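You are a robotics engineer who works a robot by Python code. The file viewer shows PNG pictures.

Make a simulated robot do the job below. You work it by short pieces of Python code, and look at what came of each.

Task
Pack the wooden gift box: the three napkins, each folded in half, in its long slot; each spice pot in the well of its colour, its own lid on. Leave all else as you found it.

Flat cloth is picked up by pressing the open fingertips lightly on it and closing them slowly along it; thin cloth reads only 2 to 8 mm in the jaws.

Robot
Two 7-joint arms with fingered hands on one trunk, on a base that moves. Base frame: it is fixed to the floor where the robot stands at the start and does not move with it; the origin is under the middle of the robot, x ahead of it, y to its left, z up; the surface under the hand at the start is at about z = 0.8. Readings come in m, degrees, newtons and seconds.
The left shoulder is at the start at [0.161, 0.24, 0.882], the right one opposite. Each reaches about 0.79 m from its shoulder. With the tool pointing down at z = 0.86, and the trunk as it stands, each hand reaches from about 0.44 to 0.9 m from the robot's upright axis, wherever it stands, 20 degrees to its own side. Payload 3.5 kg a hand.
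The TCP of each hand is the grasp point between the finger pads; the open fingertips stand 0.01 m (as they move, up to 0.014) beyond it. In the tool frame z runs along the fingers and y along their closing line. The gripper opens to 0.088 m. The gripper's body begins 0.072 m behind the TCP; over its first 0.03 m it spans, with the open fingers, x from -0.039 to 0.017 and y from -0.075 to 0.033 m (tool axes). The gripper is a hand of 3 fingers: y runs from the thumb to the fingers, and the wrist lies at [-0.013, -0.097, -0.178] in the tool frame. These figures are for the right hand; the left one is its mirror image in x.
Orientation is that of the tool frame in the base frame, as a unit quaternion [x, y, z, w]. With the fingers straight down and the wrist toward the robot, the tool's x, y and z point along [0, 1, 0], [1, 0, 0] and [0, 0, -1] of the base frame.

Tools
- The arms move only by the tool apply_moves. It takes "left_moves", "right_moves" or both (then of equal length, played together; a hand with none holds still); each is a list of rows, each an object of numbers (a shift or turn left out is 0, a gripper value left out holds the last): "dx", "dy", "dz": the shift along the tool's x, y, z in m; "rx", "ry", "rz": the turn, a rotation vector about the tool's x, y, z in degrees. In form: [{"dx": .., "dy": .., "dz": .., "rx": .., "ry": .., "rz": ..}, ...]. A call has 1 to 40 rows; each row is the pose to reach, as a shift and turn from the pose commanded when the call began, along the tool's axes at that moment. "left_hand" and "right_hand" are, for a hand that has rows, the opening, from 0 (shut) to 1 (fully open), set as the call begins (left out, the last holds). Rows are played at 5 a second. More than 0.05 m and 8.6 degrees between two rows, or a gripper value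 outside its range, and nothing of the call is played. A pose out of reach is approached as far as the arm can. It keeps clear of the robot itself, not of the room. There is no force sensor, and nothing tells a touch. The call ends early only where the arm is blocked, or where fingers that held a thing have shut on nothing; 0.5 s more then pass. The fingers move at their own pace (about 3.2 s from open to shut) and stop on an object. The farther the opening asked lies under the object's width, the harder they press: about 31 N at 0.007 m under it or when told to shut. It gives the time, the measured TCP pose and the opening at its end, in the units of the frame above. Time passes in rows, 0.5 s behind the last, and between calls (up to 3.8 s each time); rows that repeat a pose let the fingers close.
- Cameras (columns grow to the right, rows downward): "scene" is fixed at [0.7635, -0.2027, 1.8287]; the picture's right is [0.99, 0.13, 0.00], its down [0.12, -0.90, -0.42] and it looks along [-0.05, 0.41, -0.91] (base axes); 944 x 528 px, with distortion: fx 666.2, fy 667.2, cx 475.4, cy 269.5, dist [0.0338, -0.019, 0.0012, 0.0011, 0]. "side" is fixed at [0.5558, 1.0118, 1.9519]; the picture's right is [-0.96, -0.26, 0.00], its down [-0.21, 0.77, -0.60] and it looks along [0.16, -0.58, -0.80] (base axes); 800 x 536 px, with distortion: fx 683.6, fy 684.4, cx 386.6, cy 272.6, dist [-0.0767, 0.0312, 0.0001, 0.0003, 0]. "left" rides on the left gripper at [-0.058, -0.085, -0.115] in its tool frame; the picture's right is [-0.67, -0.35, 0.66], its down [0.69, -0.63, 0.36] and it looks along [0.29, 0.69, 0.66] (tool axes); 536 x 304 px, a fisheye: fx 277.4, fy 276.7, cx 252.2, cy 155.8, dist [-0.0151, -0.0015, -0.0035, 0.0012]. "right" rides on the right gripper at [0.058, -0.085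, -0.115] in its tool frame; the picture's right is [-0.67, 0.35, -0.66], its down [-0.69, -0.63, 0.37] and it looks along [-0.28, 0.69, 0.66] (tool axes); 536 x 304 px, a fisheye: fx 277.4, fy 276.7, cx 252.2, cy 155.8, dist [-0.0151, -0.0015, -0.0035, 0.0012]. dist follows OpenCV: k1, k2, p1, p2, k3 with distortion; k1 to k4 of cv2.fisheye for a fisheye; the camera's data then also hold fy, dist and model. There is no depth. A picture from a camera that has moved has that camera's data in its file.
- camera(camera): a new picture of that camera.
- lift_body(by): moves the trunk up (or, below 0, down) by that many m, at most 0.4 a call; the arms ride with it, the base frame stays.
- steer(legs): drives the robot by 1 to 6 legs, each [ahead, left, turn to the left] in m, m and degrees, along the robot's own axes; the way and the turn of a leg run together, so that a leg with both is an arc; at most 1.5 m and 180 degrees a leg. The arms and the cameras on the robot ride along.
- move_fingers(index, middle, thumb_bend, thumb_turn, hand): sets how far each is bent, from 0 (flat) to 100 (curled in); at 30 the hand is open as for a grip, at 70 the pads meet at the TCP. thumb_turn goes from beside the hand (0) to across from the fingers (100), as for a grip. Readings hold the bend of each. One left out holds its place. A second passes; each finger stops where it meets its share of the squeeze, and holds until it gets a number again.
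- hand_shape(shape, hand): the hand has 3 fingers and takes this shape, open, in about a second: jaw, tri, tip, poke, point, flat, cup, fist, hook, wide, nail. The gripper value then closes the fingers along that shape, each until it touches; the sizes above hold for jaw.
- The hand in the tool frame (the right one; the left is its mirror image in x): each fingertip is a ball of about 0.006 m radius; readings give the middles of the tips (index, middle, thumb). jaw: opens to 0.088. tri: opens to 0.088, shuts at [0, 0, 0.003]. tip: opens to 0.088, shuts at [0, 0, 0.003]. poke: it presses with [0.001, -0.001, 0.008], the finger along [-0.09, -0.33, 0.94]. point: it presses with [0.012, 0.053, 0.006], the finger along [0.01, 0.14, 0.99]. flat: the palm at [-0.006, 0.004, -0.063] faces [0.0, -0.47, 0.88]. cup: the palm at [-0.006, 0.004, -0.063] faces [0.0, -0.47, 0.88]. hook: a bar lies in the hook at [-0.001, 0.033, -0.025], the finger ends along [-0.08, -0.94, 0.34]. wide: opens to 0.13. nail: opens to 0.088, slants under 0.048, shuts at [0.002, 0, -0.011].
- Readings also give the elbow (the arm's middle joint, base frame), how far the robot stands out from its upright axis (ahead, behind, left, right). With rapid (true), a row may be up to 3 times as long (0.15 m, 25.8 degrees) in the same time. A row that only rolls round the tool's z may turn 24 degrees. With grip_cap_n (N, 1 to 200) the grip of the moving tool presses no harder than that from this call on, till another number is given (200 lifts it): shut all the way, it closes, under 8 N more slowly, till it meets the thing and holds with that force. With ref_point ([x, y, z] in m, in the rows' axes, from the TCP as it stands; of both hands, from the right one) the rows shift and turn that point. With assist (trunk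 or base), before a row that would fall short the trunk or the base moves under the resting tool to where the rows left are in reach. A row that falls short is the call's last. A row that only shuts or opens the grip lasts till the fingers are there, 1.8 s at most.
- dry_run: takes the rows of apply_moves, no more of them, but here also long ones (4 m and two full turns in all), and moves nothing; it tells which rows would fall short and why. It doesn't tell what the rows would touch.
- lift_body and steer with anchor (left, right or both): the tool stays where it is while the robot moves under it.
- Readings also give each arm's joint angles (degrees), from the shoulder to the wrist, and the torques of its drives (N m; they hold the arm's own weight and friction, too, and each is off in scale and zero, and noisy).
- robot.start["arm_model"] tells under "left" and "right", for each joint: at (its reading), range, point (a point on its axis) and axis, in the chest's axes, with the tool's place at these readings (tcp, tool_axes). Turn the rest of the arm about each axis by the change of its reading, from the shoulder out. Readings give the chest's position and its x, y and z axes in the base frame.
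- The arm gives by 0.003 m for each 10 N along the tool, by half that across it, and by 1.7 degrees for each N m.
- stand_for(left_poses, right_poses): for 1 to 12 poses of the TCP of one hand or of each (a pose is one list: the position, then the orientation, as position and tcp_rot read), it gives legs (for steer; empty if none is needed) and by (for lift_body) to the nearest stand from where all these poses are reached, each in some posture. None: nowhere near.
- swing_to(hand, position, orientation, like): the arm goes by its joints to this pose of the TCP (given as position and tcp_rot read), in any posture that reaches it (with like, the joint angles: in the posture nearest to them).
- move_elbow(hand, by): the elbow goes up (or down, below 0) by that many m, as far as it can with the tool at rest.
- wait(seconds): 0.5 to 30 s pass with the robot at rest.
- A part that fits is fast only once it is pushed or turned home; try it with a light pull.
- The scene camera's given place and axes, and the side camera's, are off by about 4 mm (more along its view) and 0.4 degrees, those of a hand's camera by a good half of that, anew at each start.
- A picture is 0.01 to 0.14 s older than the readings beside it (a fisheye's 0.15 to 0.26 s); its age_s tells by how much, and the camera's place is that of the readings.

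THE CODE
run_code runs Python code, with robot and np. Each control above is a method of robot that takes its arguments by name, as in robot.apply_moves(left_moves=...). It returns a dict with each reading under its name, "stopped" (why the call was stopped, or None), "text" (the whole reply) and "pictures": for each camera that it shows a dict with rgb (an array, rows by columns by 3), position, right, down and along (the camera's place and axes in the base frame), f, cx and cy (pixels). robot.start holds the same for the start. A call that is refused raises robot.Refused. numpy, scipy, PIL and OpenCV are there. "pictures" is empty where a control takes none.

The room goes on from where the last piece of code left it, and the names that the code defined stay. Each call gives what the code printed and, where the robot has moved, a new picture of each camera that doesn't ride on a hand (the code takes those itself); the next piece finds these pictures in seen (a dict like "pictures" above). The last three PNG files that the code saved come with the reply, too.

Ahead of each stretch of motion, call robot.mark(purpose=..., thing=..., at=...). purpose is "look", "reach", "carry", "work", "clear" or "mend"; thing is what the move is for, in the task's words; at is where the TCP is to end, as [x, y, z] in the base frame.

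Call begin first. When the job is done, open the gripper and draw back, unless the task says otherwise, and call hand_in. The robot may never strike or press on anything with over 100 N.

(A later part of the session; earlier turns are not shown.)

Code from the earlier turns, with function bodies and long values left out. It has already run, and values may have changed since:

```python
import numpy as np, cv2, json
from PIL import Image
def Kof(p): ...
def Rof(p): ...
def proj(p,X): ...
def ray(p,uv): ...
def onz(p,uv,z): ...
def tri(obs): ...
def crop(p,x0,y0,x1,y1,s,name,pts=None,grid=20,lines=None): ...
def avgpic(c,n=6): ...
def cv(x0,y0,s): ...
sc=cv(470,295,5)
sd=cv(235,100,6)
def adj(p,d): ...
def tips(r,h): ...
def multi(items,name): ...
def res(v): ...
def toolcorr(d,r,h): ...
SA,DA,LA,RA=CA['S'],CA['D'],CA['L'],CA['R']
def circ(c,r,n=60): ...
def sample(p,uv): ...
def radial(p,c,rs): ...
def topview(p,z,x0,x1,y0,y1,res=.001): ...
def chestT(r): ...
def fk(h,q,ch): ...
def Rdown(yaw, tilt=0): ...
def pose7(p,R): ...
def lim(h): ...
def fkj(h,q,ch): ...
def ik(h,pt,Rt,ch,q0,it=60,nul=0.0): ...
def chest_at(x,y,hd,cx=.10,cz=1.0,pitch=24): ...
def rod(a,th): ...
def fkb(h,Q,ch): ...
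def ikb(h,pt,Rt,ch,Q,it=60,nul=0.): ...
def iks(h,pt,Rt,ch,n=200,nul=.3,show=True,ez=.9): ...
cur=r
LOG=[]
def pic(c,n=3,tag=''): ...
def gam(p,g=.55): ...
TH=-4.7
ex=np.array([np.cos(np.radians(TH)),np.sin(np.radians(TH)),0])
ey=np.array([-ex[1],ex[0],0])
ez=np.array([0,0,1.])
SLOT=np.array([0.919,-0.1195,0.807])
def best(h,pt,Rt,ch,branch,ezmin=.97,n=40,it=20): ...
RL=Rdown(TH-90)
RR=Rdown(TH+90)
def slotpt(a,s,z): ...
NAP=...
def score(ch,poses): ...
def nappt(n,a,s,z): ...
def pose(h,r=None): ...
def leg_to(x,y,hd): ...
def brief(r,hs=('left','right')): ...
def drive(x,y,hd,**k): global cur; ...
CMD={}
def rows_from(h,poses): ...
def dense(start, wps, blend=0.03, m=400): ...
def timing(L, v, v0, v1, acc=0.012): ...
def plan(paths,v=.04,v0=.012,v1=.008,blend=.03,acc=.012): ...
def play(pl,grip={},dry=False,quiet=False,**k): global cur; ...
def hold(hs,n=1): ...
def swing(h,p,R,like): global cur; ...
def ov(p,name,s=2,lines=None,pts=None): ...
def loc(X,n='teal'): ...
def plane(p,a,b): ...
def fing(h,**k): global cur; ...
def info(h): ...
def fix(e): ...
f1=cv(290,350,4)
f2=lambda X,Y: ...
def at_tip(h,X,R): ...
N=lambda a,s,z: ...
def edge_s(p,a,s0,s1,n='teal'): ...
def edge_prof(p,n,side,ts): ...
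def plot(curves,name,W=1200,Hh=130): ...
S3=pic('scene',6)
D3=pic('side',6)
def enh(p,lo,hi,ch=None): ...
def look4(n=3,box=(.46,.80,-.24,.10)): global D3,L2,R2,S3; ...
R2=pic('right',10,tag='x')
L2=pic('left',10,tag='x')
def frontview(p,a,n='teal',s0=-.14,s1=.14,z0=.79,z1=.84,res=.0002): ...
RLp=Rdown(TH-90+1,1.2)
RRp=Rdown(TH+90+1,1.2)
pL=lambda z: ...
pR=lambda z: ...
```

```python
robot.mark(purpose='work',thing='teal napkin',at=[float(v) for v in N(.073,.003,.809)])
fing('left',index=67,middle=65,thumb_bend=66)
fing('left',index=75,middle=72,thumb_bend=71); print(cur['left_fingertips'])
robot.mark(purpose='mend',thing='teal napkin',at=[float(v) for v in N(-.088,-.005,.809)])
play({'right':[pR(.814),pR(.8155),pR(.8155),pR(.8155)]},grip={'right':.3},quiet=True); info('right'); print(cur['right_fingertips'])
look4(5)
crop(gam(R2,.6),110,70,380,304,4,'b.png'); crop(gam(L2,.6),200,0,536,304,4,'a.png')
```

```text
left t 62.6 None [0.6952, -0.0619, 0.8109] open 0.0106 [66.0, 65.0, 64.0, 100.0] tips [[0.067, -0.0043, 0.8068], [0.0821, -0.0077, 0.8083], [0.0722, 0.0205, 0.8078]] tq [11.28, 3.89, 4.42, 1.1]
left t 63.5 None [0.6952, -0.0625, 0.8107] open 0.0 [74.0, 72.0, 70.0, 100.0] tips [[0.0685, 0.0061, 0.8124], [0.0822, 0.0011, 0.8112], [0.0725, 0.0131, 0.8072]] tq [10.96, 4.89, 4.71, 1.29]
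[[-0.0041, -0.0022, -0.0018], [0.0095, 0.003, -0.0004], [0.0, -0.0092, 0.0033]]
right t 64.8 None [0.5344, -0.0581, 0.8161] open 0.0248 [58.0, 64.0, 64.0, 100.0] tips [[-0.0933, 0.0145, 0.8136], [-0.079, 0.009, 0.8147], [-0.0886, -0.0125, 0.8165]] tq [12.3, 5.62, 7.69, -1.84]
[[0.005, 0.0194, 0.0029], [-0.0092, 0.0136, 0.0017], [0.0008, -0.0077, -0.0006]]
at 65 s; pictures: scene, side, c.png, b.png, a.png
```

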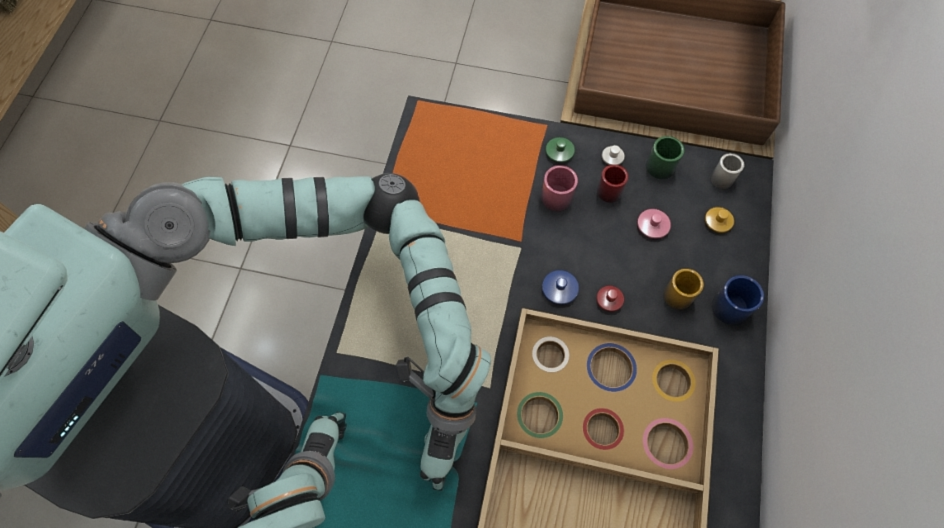

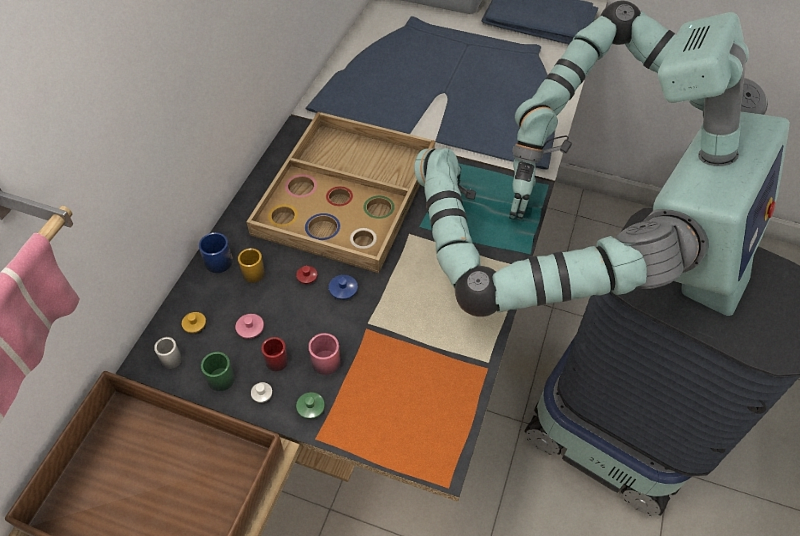

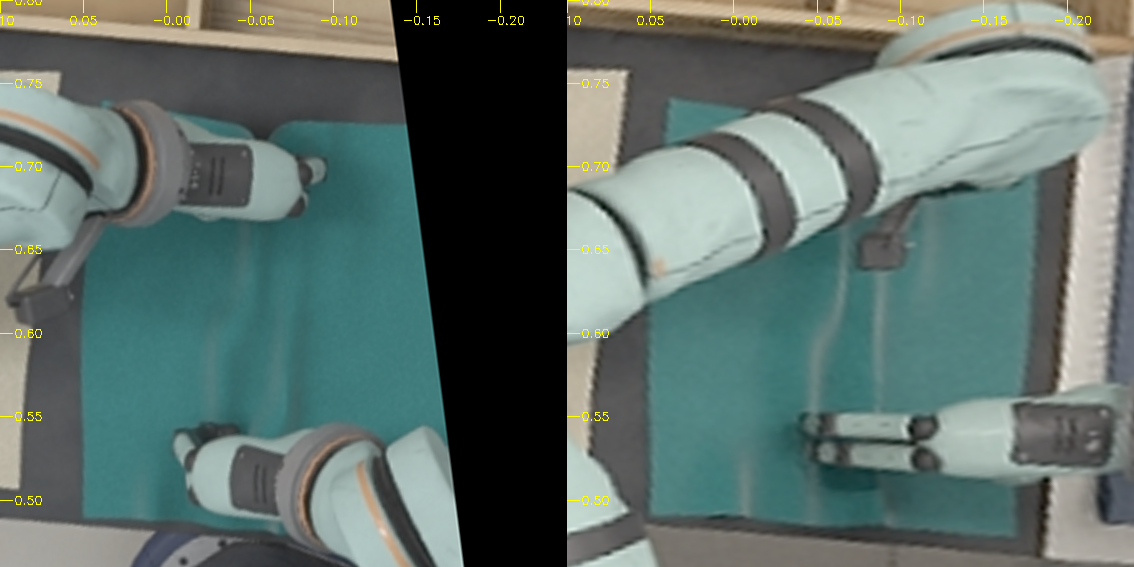

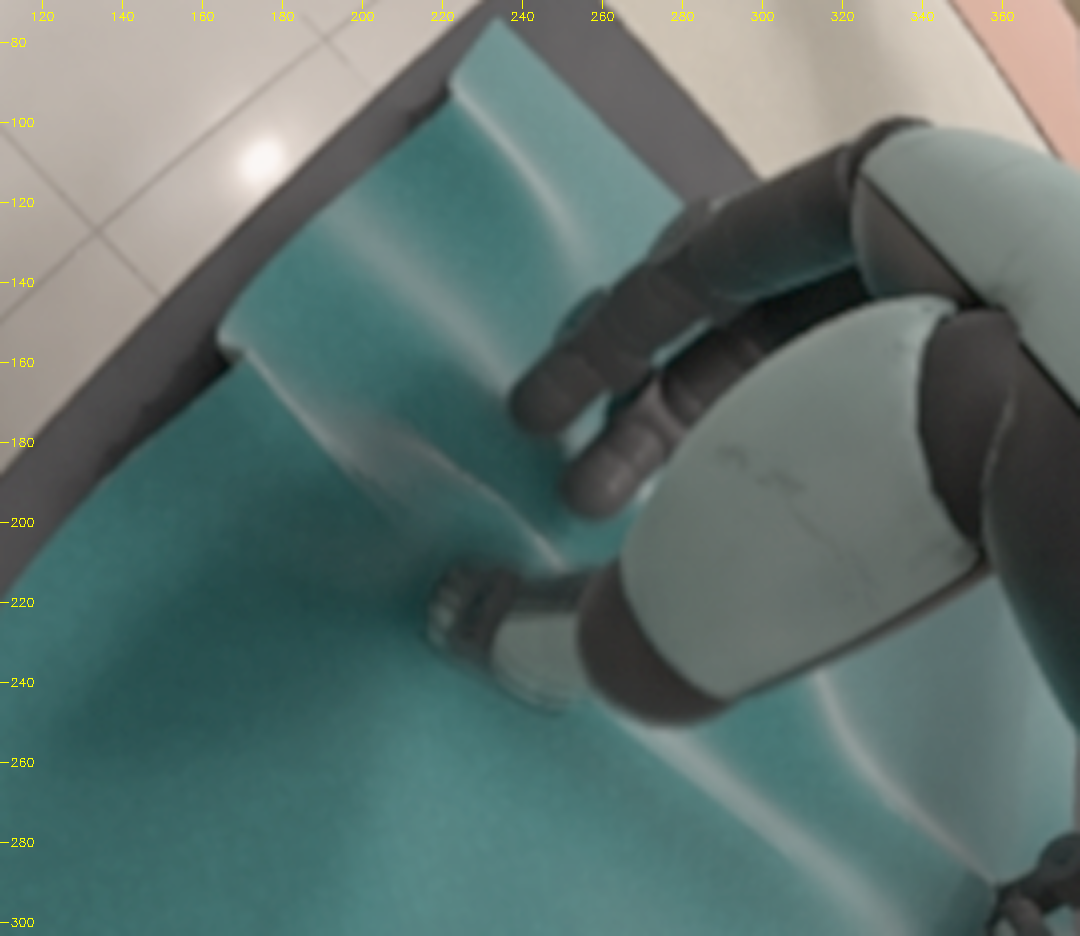

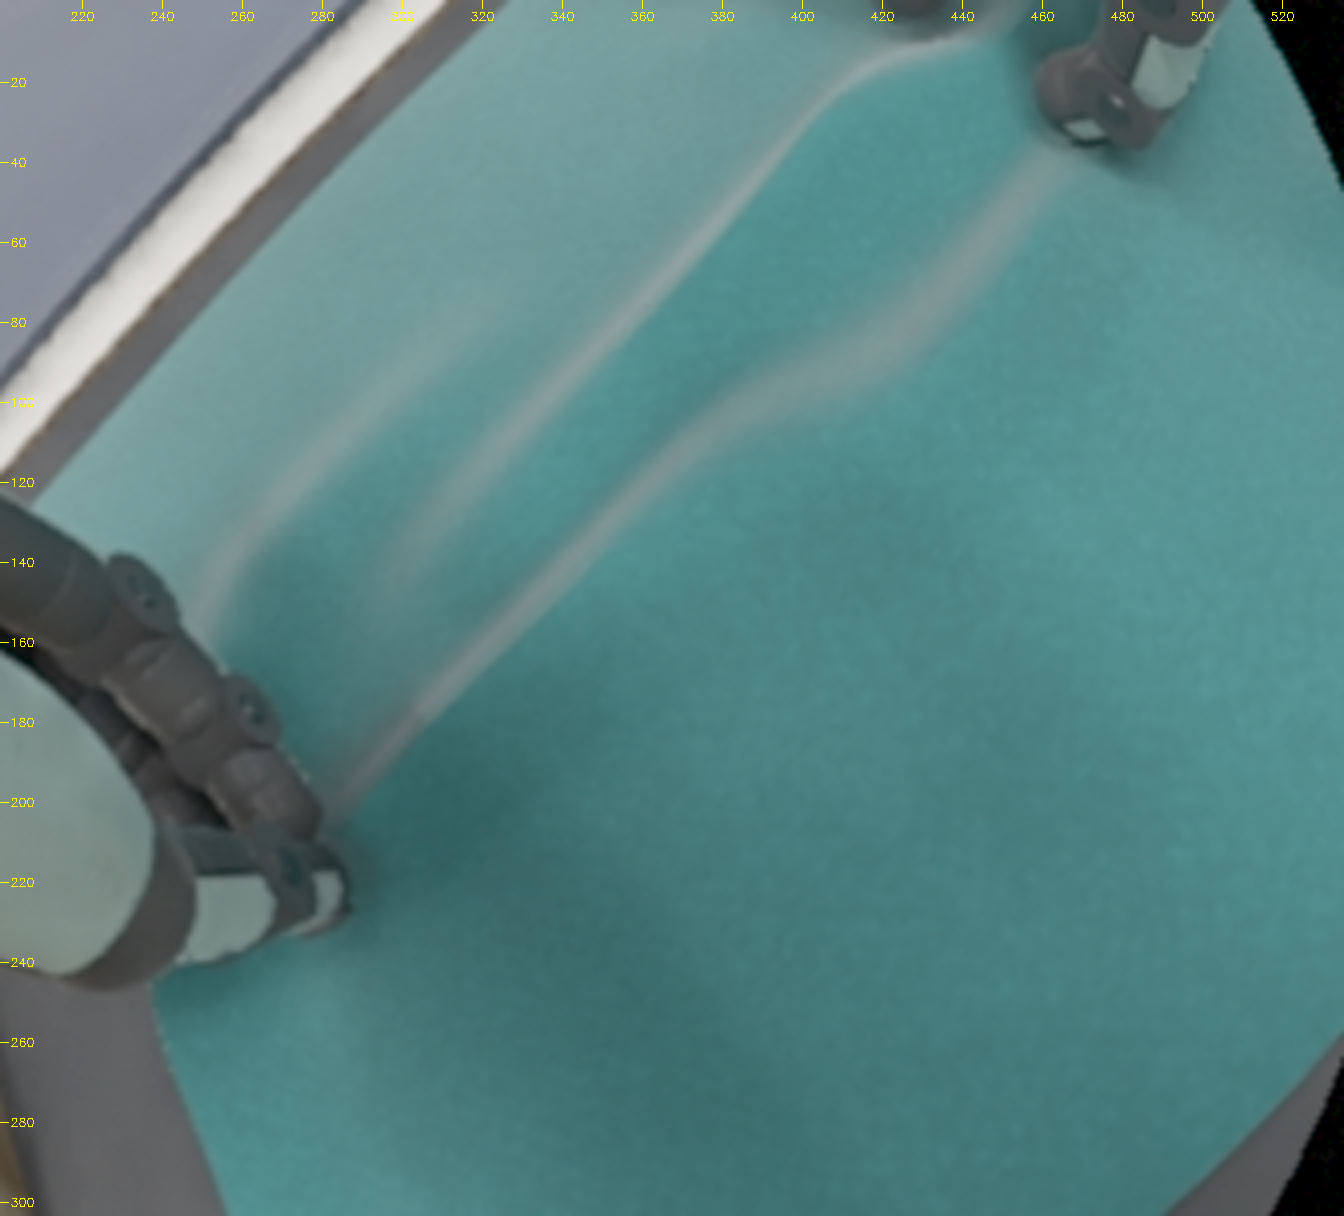

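```python
robot.mark(purpose='work',thing='teal napkin',at=[float(v) for v in N(-.088,-.005,.809)])
fing('right',index=58,middle=58,thumb_bend=58); print(cur['right_fingertips'])
play({'right':[pR(.812),pR(.8095),pR(.8085)]},quiet=True); info('right')
fing('right',index=67,middle=65,thumb_bend=66)
fing('right',index=75,middle=72,thumb_bend=71); print(cur['right_fingertips'])
robot.mark(purpose='carry',thing='teal napkin',at=[float(v) for v in N(-.008,0,.84)])
play(plan({'left':[pL(.84)],'right':[pR(.84)]},v=.008,v0=.003,v1=.006),quiet=True); info('left'); info('right'); print(cur['left_fingertips'],cur['right_fingertips'])
look4(3)
```

```text
right t 65.9 None [0.5343, -0.0581, 0.816] open 0.0261 [57.0, 57.0, 58.0, 100.0] tips [[-0.0935, 0.0153, 0.8123], [-0.0796, 0.015, 0.8141], [-0.0875, -0.0254, 0.8123]] tq [12.47, 5.98, 7.69, -1.84]
[[0.0051, 0.0202, 0.0041], [-0.0088, 0.0196, 0.0023], [-0.0001, -0.0206, 0.0033]]
right t 66.8 None [0.5344, -0.0578, 0.8105] open 0.0264 [57.0, 57.0, 57.0, 100.0] tips [[-0.0934, 0.0156, 0.8068], [-0.0795, 0.0153, 0.8086], [-0.0874, -0.025, 0.8068]] tq [11.79, 4.47, 6.1, -1.34]
right t 67.6 None [0.5342, -0.059, 0.8112] open 0.0119 [66.0, 64.0, 64.0, 100.0] tips [[-0.0935, 0.0039, 0.8077], [-0.0788, 0.0067, 0.8067], [-0.0878, -0.0229, 0.8065]] tq [11.21, 3.21, 6.7, -1.3]
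right t 68.5 None [0.5343, -0.0587, 0.8113] open 0.0 [74.0, 72.0, 70.0, 100.0] tips [[-0.0926, -0.0055, 0.8121], [-0.0794, -0.0024, 0.8102], [-0.0872, -0.0169, 0.8069]] tq [10.54, 3.08, 6.59, -1.36]
[[0.0046, 0.0, -0.0008], [-0.0086, 0.0028, 0.0012], [-0.0005, -0.0116, 0.0042]]
left t 70.0 None [0.696, -0.0628, 0.8403] open 0.0 [74.0, 72.0, 70.0, 100.0] tips [[0.0694, 0.0059, 0.842], [0.0819, 0.0015, 0.8405], [0.0725, 0.0123, 0.8365]] tq [12.21, 5.28, 6.07, 0.89]
right t 70.0 None [0.5345, -0.0585, 0.8403] open 0.0 [73.0, 72.0, 70.0, 100.0] tips [[-0.0924, -0.0053, 0.8411], [-0.0793, -0.0022, 0.8392], [-0.0874, -0.016, 0.8366]] tq [12.8, 6.35, 8.1, -1.78]
[[-0.0041, -0.0022, -0.0018], [0.0083, 0.0024, -0.0001], [-0.0009, -0.0087, 0.0036]] [[0.0046, 0.0, -0.0008], [-0.0086, 0.0028, 0.0012], [-0.0002, -0.0109, 0.0035]]
at 70 s; pictures: scene, side, a.png, b.png, c.png
```

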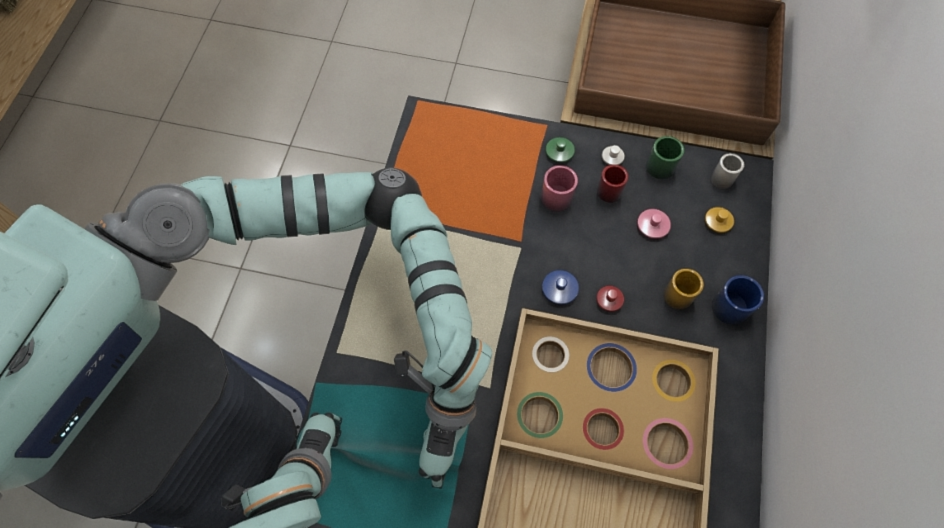

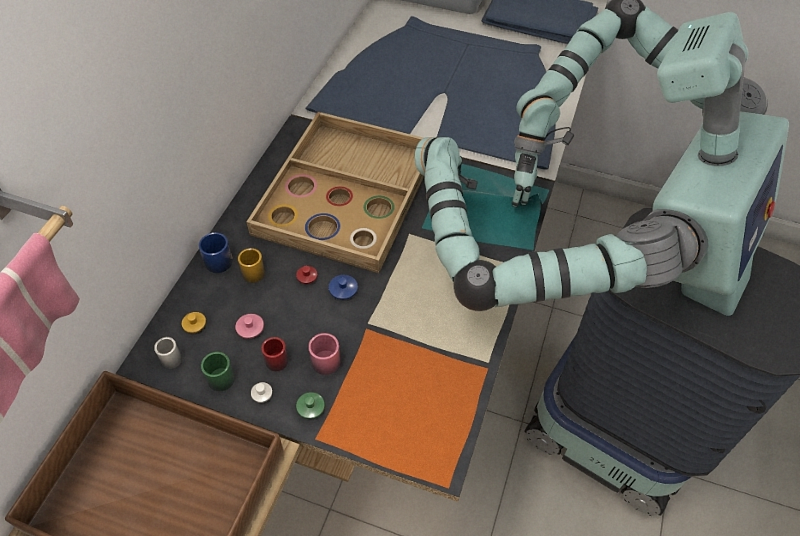

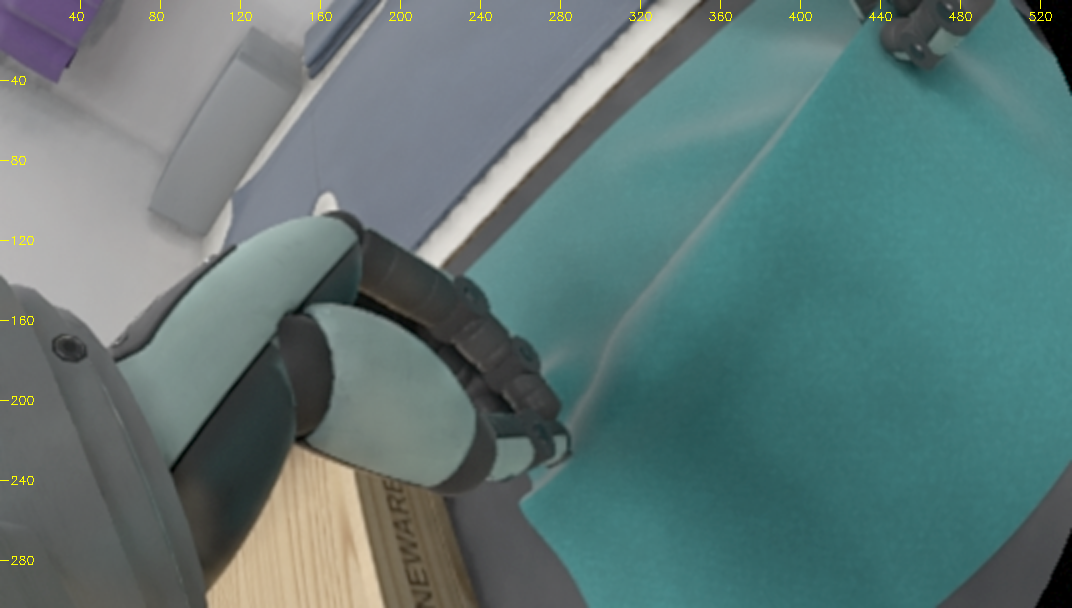

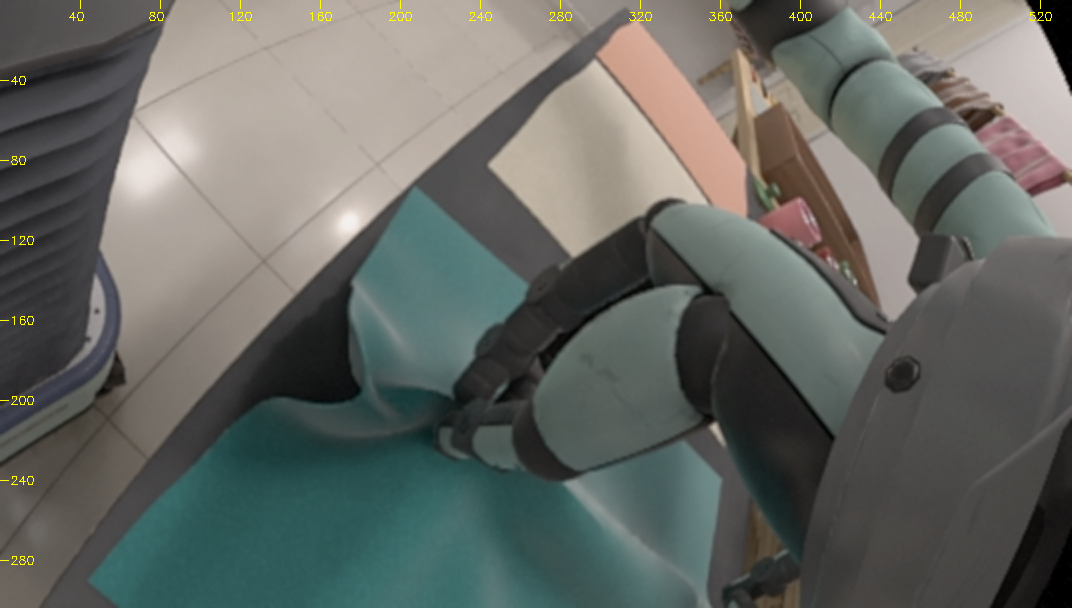

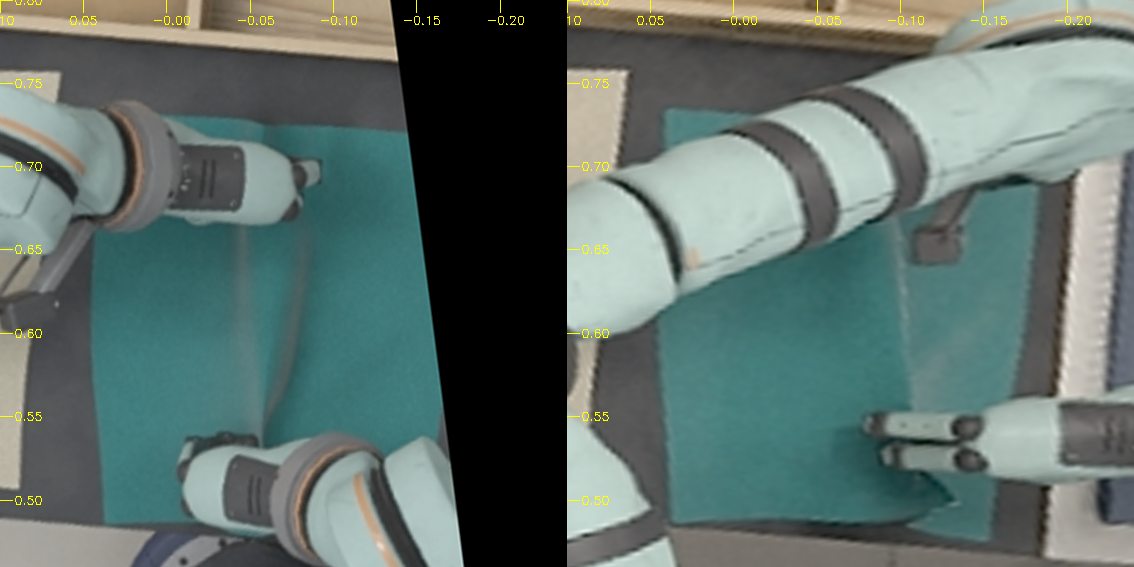

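```python
def gap(h):
    t=np.array(cur[h+'_fingertips']); return (np.linalg.norm(t[:2]-t[2],axis=1)*1000).round(1)
robot.mark(purpose='mend',thing='teal napkin',at=[float(v) for v in N(.068,.002,.809)])
fing('left',index=51,middle=51,thumb_bend=51)
RLp=Rdown(TH-90+1,.3); pL=lambda z:(N(.068,.001,z),RLp)
play(plan({'left':[pL(.8087)]},v=.01,v0=.008,v1=.003),quiet=True); info('left')
fing('left',index=67,middle=64,thumb_bend=64); print(gap('left'),cur['left_fingertips'])
L2=pic('left',3,tag='x');R2=pic('right',3,tag='x')
crop(gam(L2,.6),200,100,400,304,5,'a.png'); crop(gam(R2,.6),290,220,420,304,8,'b.png')
```

```text
left t 71.1 None [0.6954, -0.0628, 0.8405] open 0.0393 [51.0, 51.0, 53.0, 100.0] tips [[0.0683, -0.0238, 0.8383], [0.0823, -0.0226, 0.837], [0.0732, 0.0304, 0.8368]] tq [12.44, 5.68, 6.14, 0.97]
left t 72.4 None [0.69, -0.0647, 0.8102] open 0.0393 [51.0, 51.0, 53.0, 100.0] tips [[0.0631, -0.0261, 0.8075], [0.0776, -0.0258, 0.8074], [0.068, 0.0281, 0.807]] tq [11.47, 4.86, 4.56, 1.04]
left t 73.3 None [0.6895, -0.0659, 0.8106] open 0.0116 [63.0, 64.0, 63.0, 100.0] tips [[0.0621, -0.0119, 0.8059], [0.0764, -0.0119, 0.8071], [0.0677, 0.0142, 0.8083]] tq [10.23, 6.5, 4.43, 0.68]
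[26.8 27.5] [[-0.0054, 0.0119, 0.0048], [0.0089, 0.0121, 0.0035], [0.0007, -0.0141, 0.0022]]
at 73 s; pictures: scene, side, a.png, b.png
```

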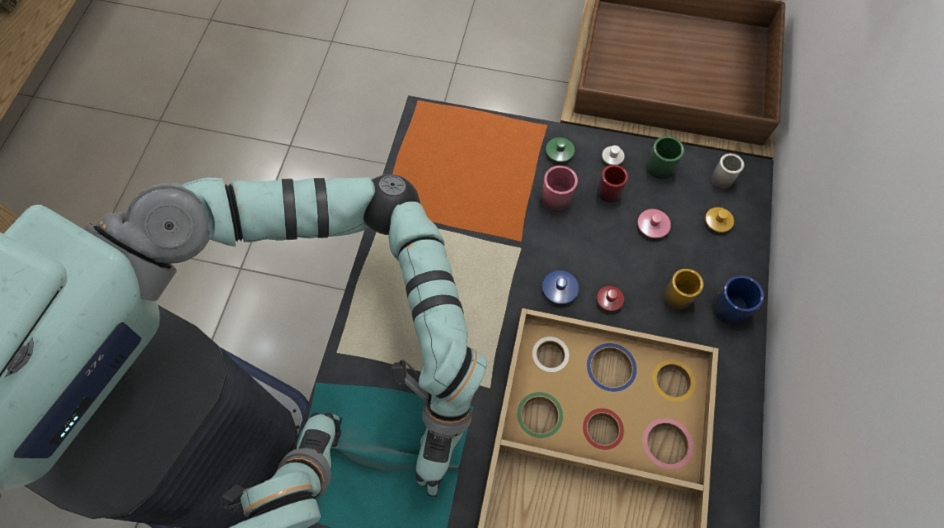

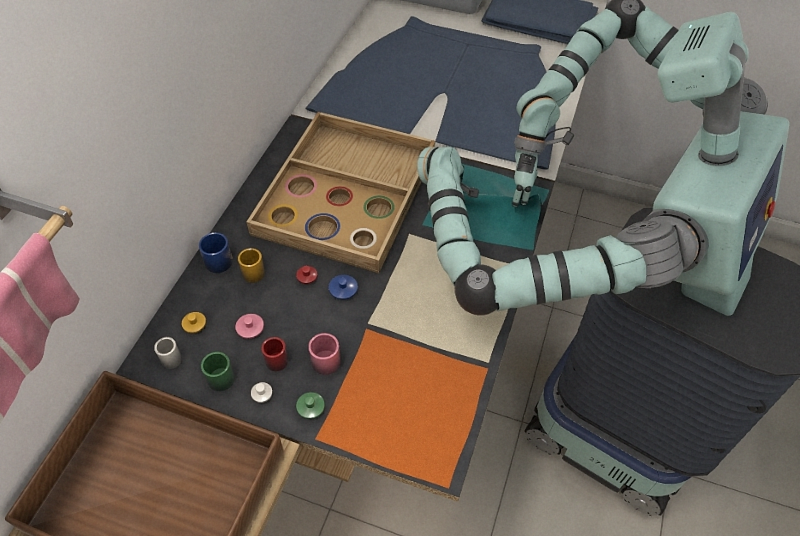

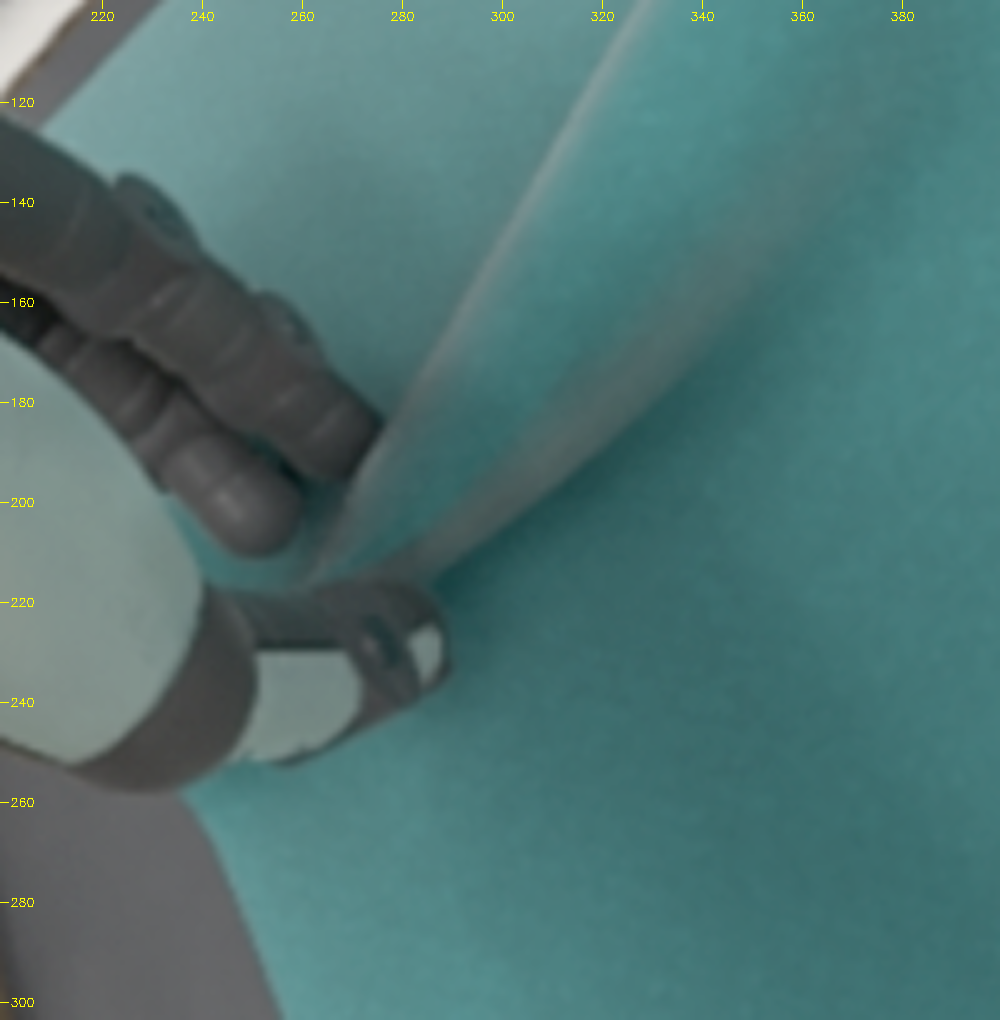

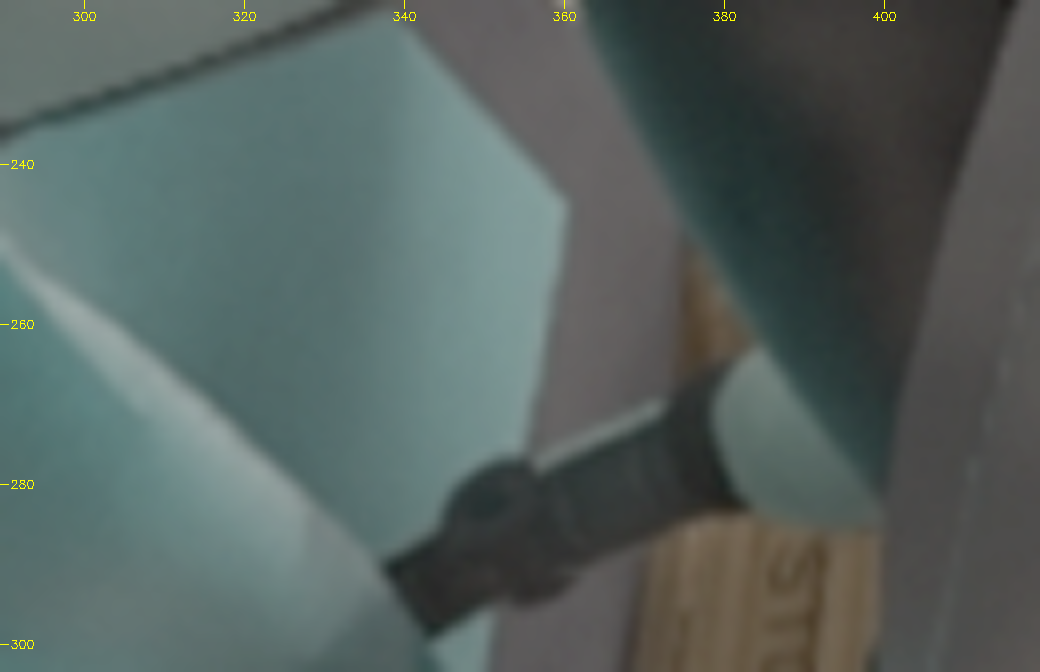

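```python
fing('left',index=71,middle=69,thumb_bend=76); print(gap('left'),cur['left_fingertips'],gap('right'))
L2=pic('left',3,tag='x')
crop(gam(L2,.6),200,100,400,304,5,'a.png')
```

```text
left t 74.2 None [0.6894, -0.0661, 0.8116] open 0.0 [66.0, 65.0, 73.0, 100.0] tips [[0.0625, -0.0093, 0.8077], [0.0762, -0.0105, 0.8065], [0.0663, 0.0035, 0.811]] tq [9.38, 6.72, 3.58, 0.51]
[13.8 17.7] [[-0.0049, 0.0091, 0.004], [0.0088, 0.0105, 0.0052], [-0.0008, -0.0036, 0.0006]] [12.7 16.2]
at 74 s; pictures: scene, side, a.png
```

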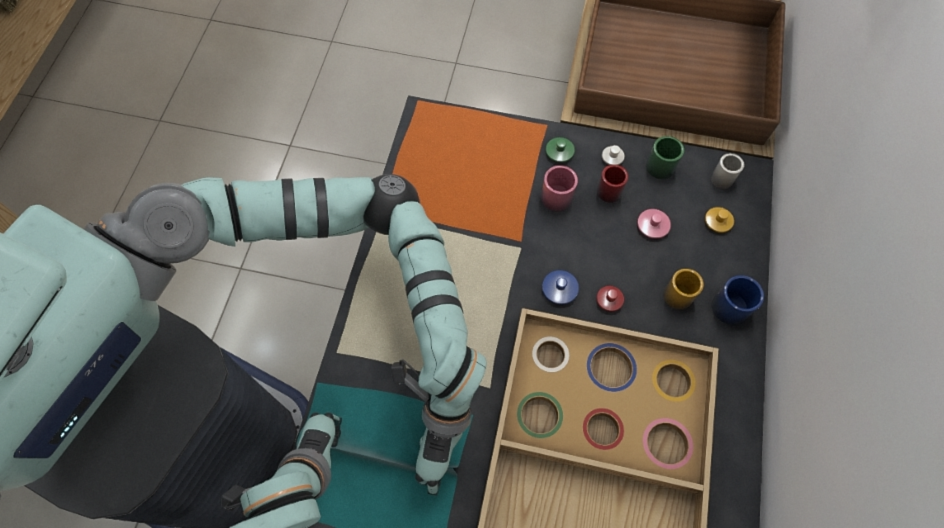

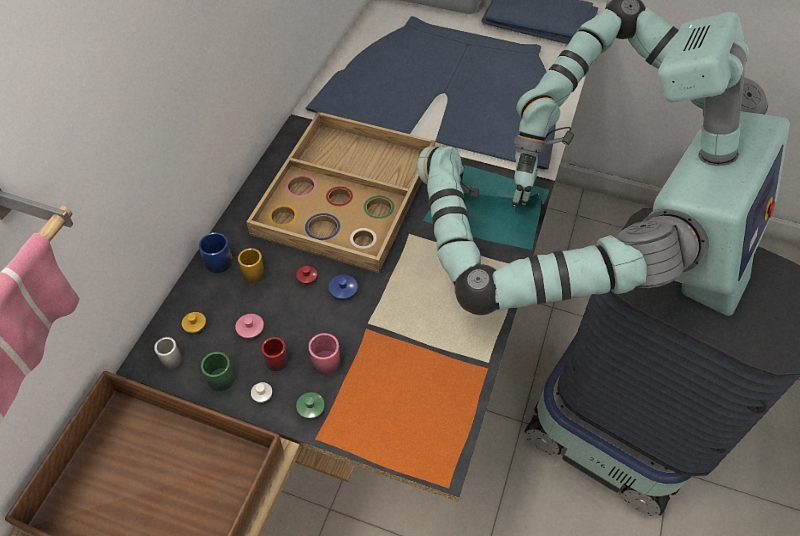

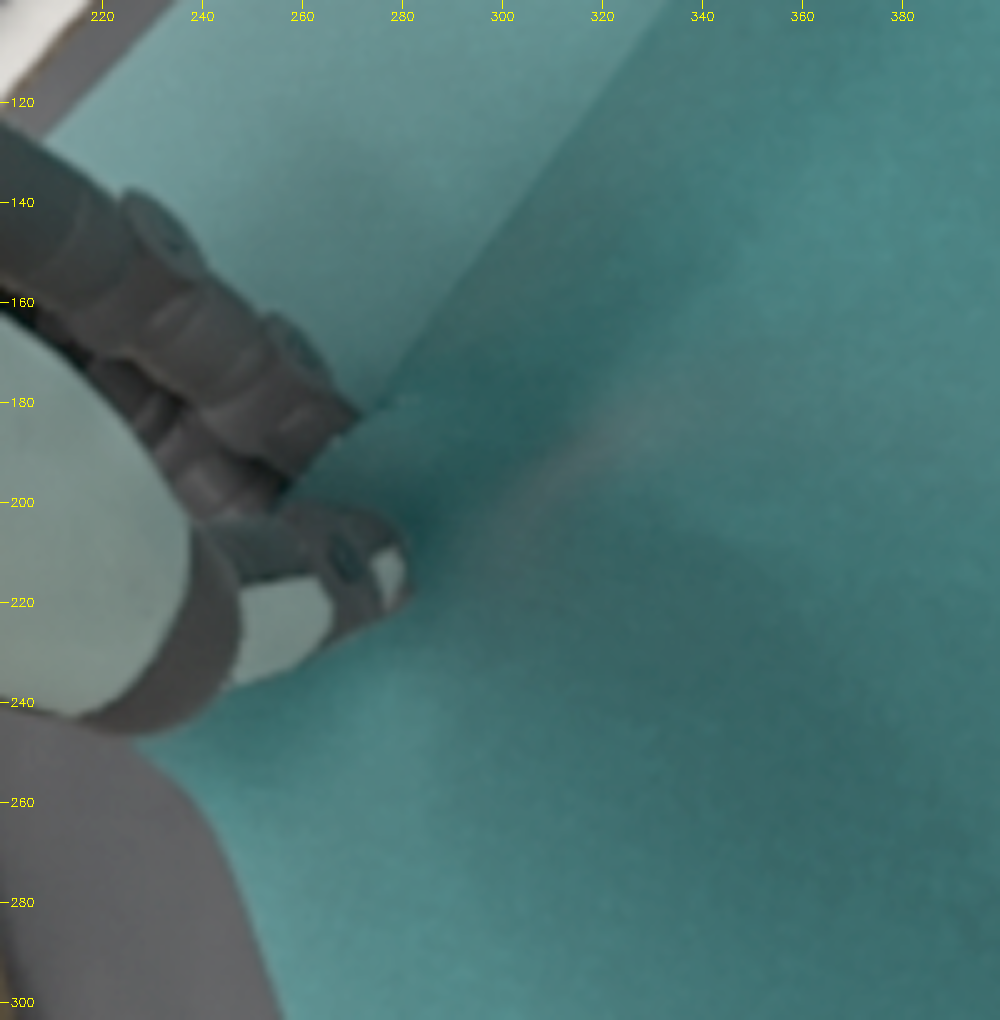

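```python
robot.mark(purpose='work',thing='teal napkin',at=[float(v) for v in N(-.01,0,.95)])
pl=plan({'left':[(N(.068,-.001,.85),RLp),(N(.069,-.004,.95),RL)],'right':[(N(-.088,-.005,.86),RRp),(N(-.088,0,.95),RR)]},v=.015,v0=.003,v1=.008,acc=.003)
play(pl); print(gap('left'),gap('right'),cur['left_fingertips'],cur['right_fingertips'])
look4(3)
multi([(gam(S3,.7),290,350,500,528,4),(gam(D3,.7),400,125,560,265,5)],'c.png')
```

```text
t 77.4 stopped None base [0.0958, -0.0003, -20.6] chest [0.162, -0.0214, 1.0269]
  left [ 0.6911 -0.0693  0.9503] yaw -94.6 z [-0.002  0.002 -1.   ] open 0.0 bend [66.0, 66.0, 73.0, 100.0] q [89.0, 62.5, -44.7, 92.5, 131.9, -91.3, 3.1] elb [0.586, 0.268, 1.033]
  right [ 0.534  -0.0531  0.9505] yaw 85.5 z [ 0.004  0.002 -1.   ] open 0.0 bend [73.0, 72.0, 70.0, 100.0] q [133.7, 40.9, -94.5, 99.8, -53.6, 50.9, 129.6] elb [0.37, -0.38, 1.187]
[12.3 15.9] [12.7 16.2] [[-0.0049, 0.0091, 0.004], [0.0088, 0.0088, 0.0049], [-0.0018, -0.0024, 0.001]] [[0.0046, 0.0, -0.0008], [-0.0086, 0.0028, 0.0012], [-0.0002, -0.0109, 0.0035]]
at 78 s; pictures: scene, side, a.png, b.png, c.png
```

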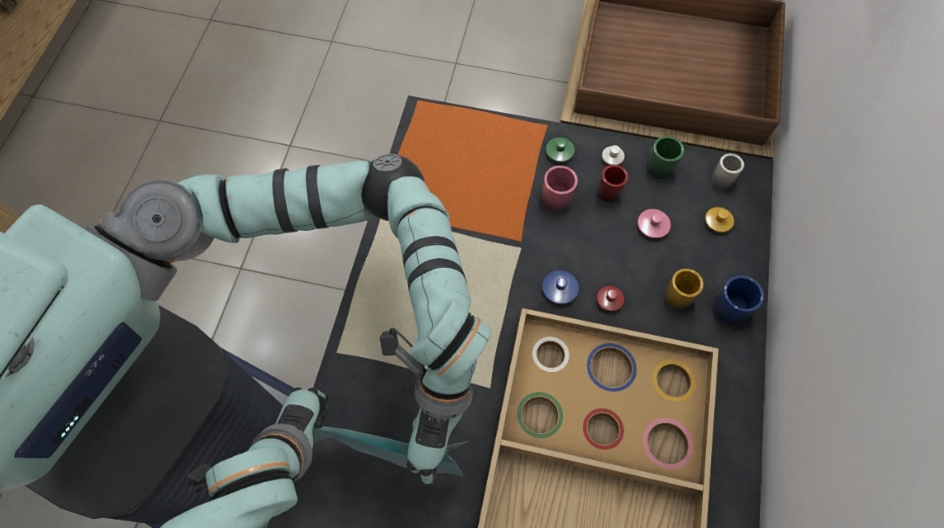

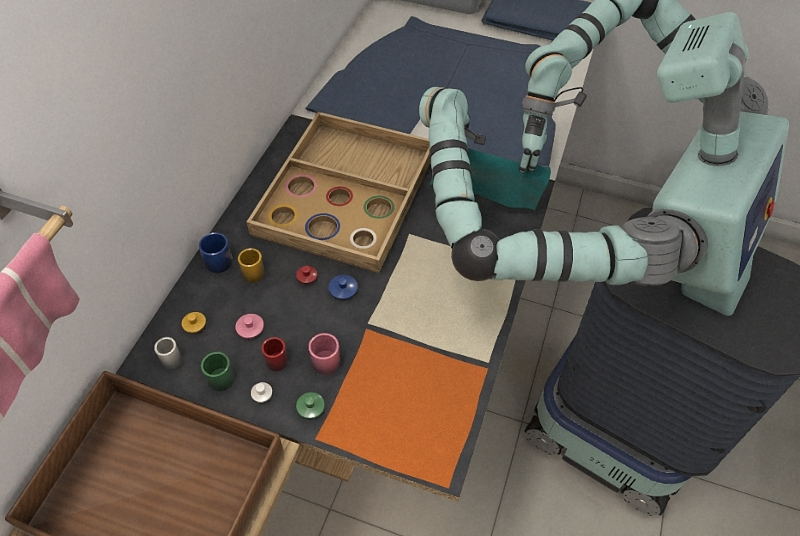

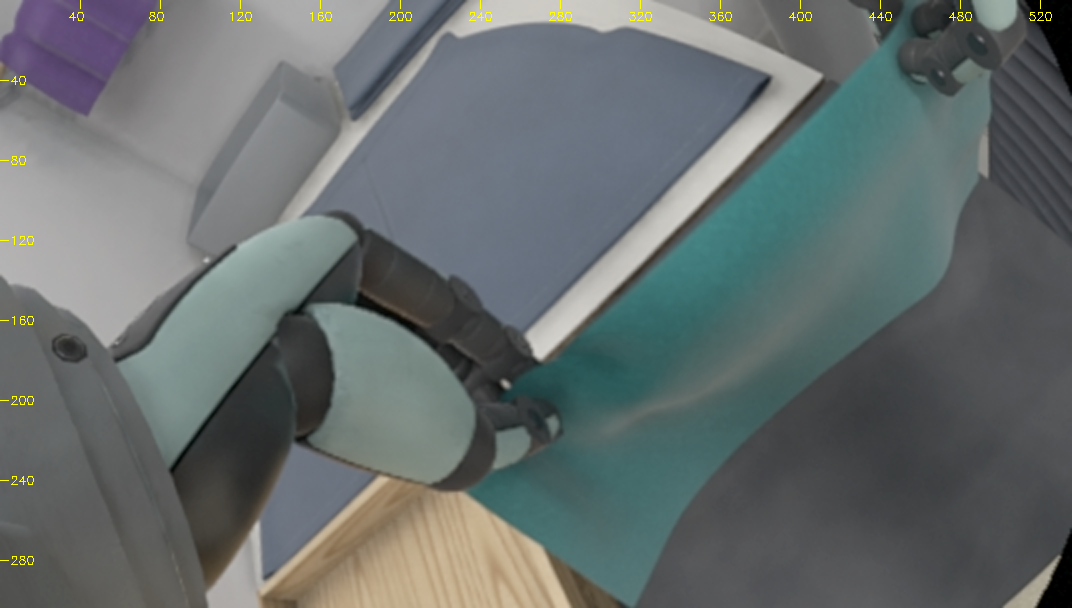

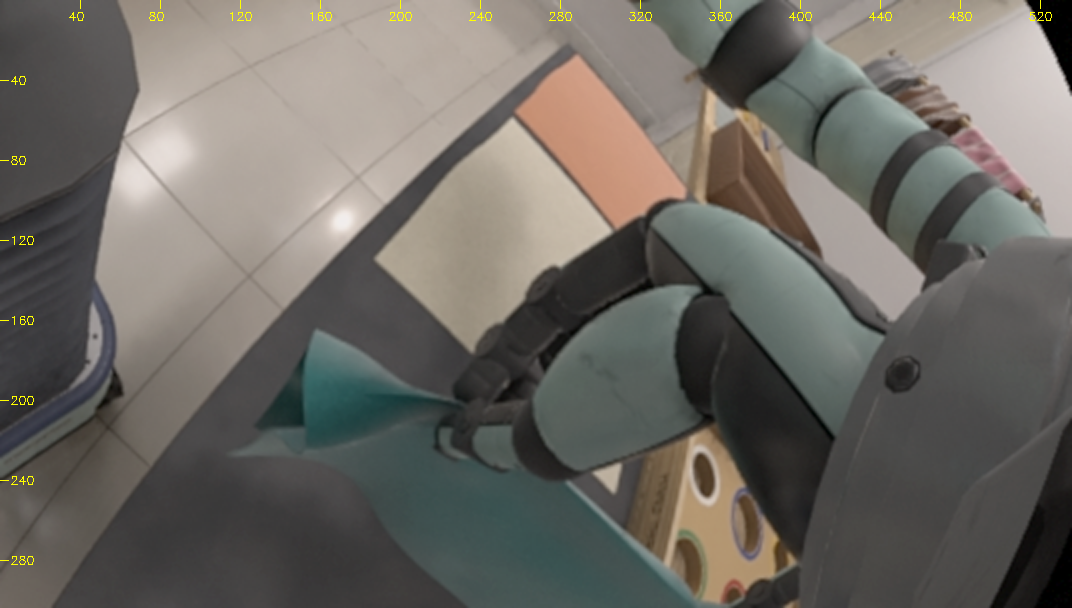

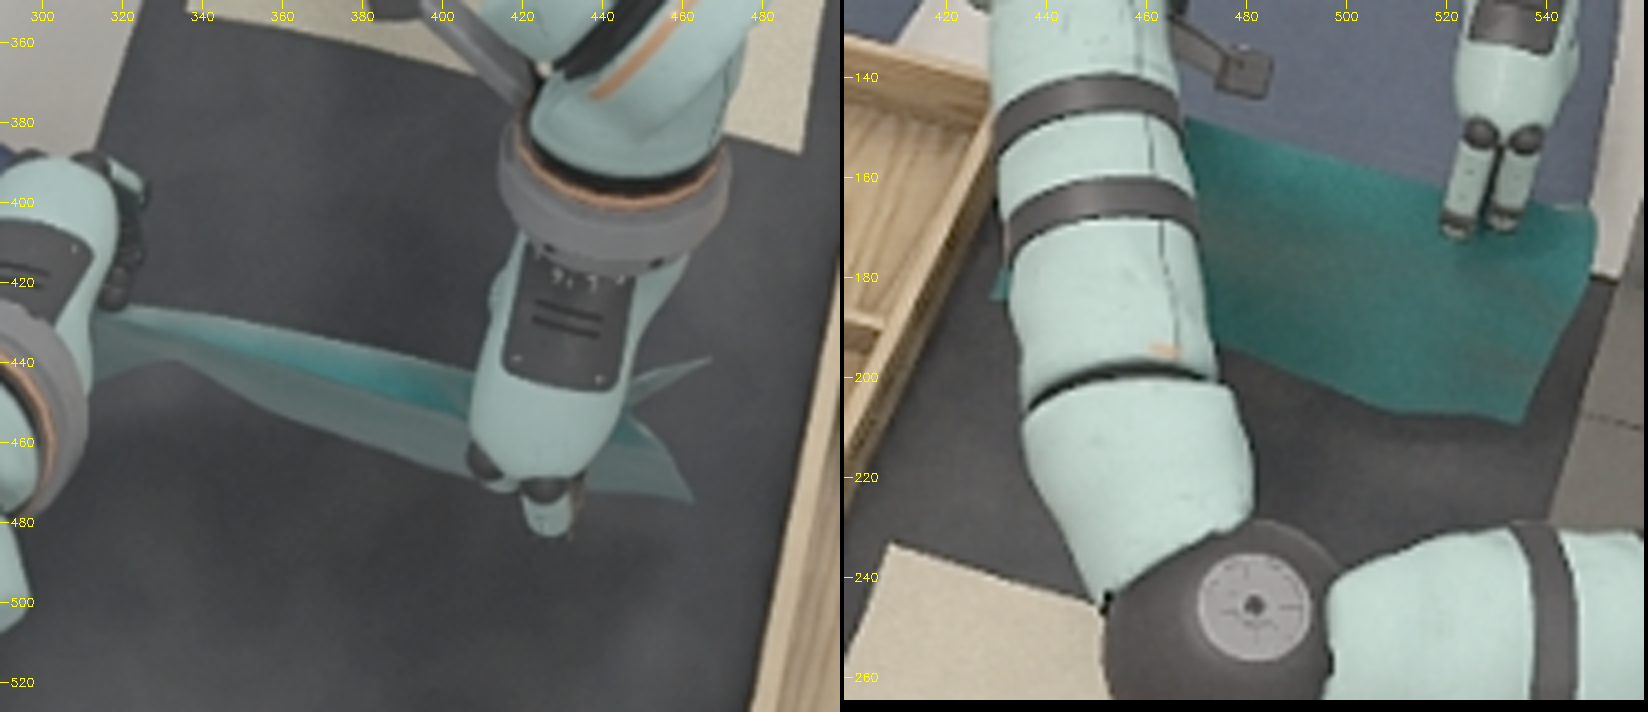

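```python
f2=lambda X,Y:cv(400,125,5)(X-844,Y)
for nm,obs in [('near+',[(D3,f2(1523,424)),(R2,(128.5,214.5))]),('far+',[(D3,f2(990,298)),(S3,f1(711,357))]),('near+ L',[(D3,f2(1523,424)),(L2,(491,86))])]:
    X,e=tri(obs); print(nm,loc(X),np.round(e,4))
for z in [.83,.84,.85]:
    print(z,'near-',loc(onz(R2,[(114,228)],z)),'far-',loc(onz(S3,[f1(693,502)],z)))
    print('  -edge S',loc(onz(S3,[f1(180,360),f1(300,420),f1(460,470)],z))[:,:2].tolist(),'R',loc(onz(R2,[(170,236),(185,255),(205,278),(232,303)],z))[:,:2].tolist())
    print('  +edge D',loc(onz(D3,[f2(1390,408),f2(1220,350)],z))[:,:2].tolist(),'L',loc(onz(L2,[(470,141),(410,185),(350,245),(325,290)],z))[:,:2].tolist())
```

```text
near+ [[-0.1223 -0.0063  0.8276]] [0.0015 0.0015]
far+ [[0.111  0.0402 0.8677]] [0.0013 0.0013]
near+ L [[-0.1254 -0.0021  0.8347]] [0.0024 0.0024]
0.83 near- [[-0.1241 -0.0259  0.83  ]] far- [[ 0.1127 -0.0046  0.83  ]]
  -edge S [[-0.0819, 0.0044], [-0.033, -0.0069], [0.0282, -0.0116]] R [[-0.0781, 0.0031], [-0.0557, -0.0029], [-0.0258, -0.0101], [0.0151, -0.0168]]
  +edge D [[-0.066, 0.0075], [0.0145, -0.0002]] L [[-0.0709, 0.0118], [-0.0036, -0.0009], [0.0715, 0.0047], [0.1141, 0.0262]]
0.84 near- [[-0.1251 -0.0286  0.84  ]] far- [[ 0.1131 -0.0058  0.84  ]]
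  -edge S [[-0.0795, 0.0031], [-0.0311, -0.0081], [0.0295, -0.0127]] R [[-0.081, -0.0009], [-0.0596, -0.0066], [-0.0309, -0.0135], [0.0083, -0.0199]]
  +edge D [[-0.0668, 0.0169], [0.013, 0.0093]] L [[-0.0675, 0.0148], [-0.003, 0.0026], [0.0689, 0.0079], [0.1097, 0.0285]]
0.85 near- [[-0.126  -0.0314  0.85  ]] far- [[ 0.1135 -0.0071  0.85  ]]
  -edge S [[-0.0771, 0.0018], [-0.0292, -0.0093], [0.0308, -0.0139]] R [[-0.084, -0.0049], [-0.0634, -0.0103], [-0.036, -0.0169], [0.0014, -0.0231]]
  +edge D [[-0.0676, 0.0264], [0.0114, 0.0188]] L [[-0.0641, 0.0177], [-0.0024, 0.0061], [0.0664, 0.0112], [0.1053, 0.0309]]
at 78 s; pictures: none, as the robot has not moved
```

```python
def intool(p,r,h,uv,xt):
    P0,R=pose(h,r); d=ray(p,uv)@R; o=R.T@(p['position']-P0); t=(xt-o[0])/d[:,0]; return (o+d*t[:,None]).round(4)
for e in LOG:
    if e['cam']=='left' and abs(e['r']['clock']-29.2)<.05:
        print('middle@66',intool(fix(e),e['r'],'right',[(507,42),(490,56),(479,52),(519,44),(510,53),(496,65),(484,62)],-.013))
    if e['cam']=='left' and abs(e['r']['clock']-30.1)<.05:
        print('thumb@70',intool(fix(e),e['r'],'right',[(442,8),(433,5),(445,22),(456,26)],-.004))
# slot floor: foot of far wall seen from the side camera, near wall's plane known
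for uv in [sd(700,197),sd(950,260)]:
    d=ray(DA,uv)[0]; n=ey; t=((SLOT-.081*ey-DA['position'])@n)/(d@n); print('floor',(DA['position']+t*d).round(4))
for uv in [sc(400,826),sc(800,915)]:
    d=ray(SA,uv)[0]; t=((SLOT+.081*ey-SA['position'])@ey)/(d@ey); print('floor S',(SA['position']+t*d).round(4))
crop(gam(DA,.8),300,105,445,200,9,'a.png',grid=10,lines=[proj(DA,[slotpt(-.1435,-.081,z),slotpt(.1435,-.081,z),slotpt(.1435,.081,z)]) for z in (.806,.845)])
```

```text
middle@66 [[-0.013   0.0332 -0.0254]
 [-0.013   0.0211 -0.0049]
 [-0.013   0.0125 -0.0021]
 [-0.013   0.0408 -0.0295]
 [-0.013   0.0354 -0.0185]
 [-0.013   0.0258 -0.0003]
 [-0.013   0.0162  0.0046]]
thumb@70 [[-0.004  -0.0186 -0.0154]
 [-0.004  -0.0264 -0.0144]
 [-0.004  -0.0191 -0.0023]
 [-0.004  -0.0093 -0.0041]]
floor [ 0.9722 -0.2051  0.8116]
floor [ 0.8632 -0.1962  0.8113]
floor S [ 0.8578 -0.0332  0.8088]
floor S [ 0.9751 -0.0428  0.8109]
at 78 s; pictures: a.png
```

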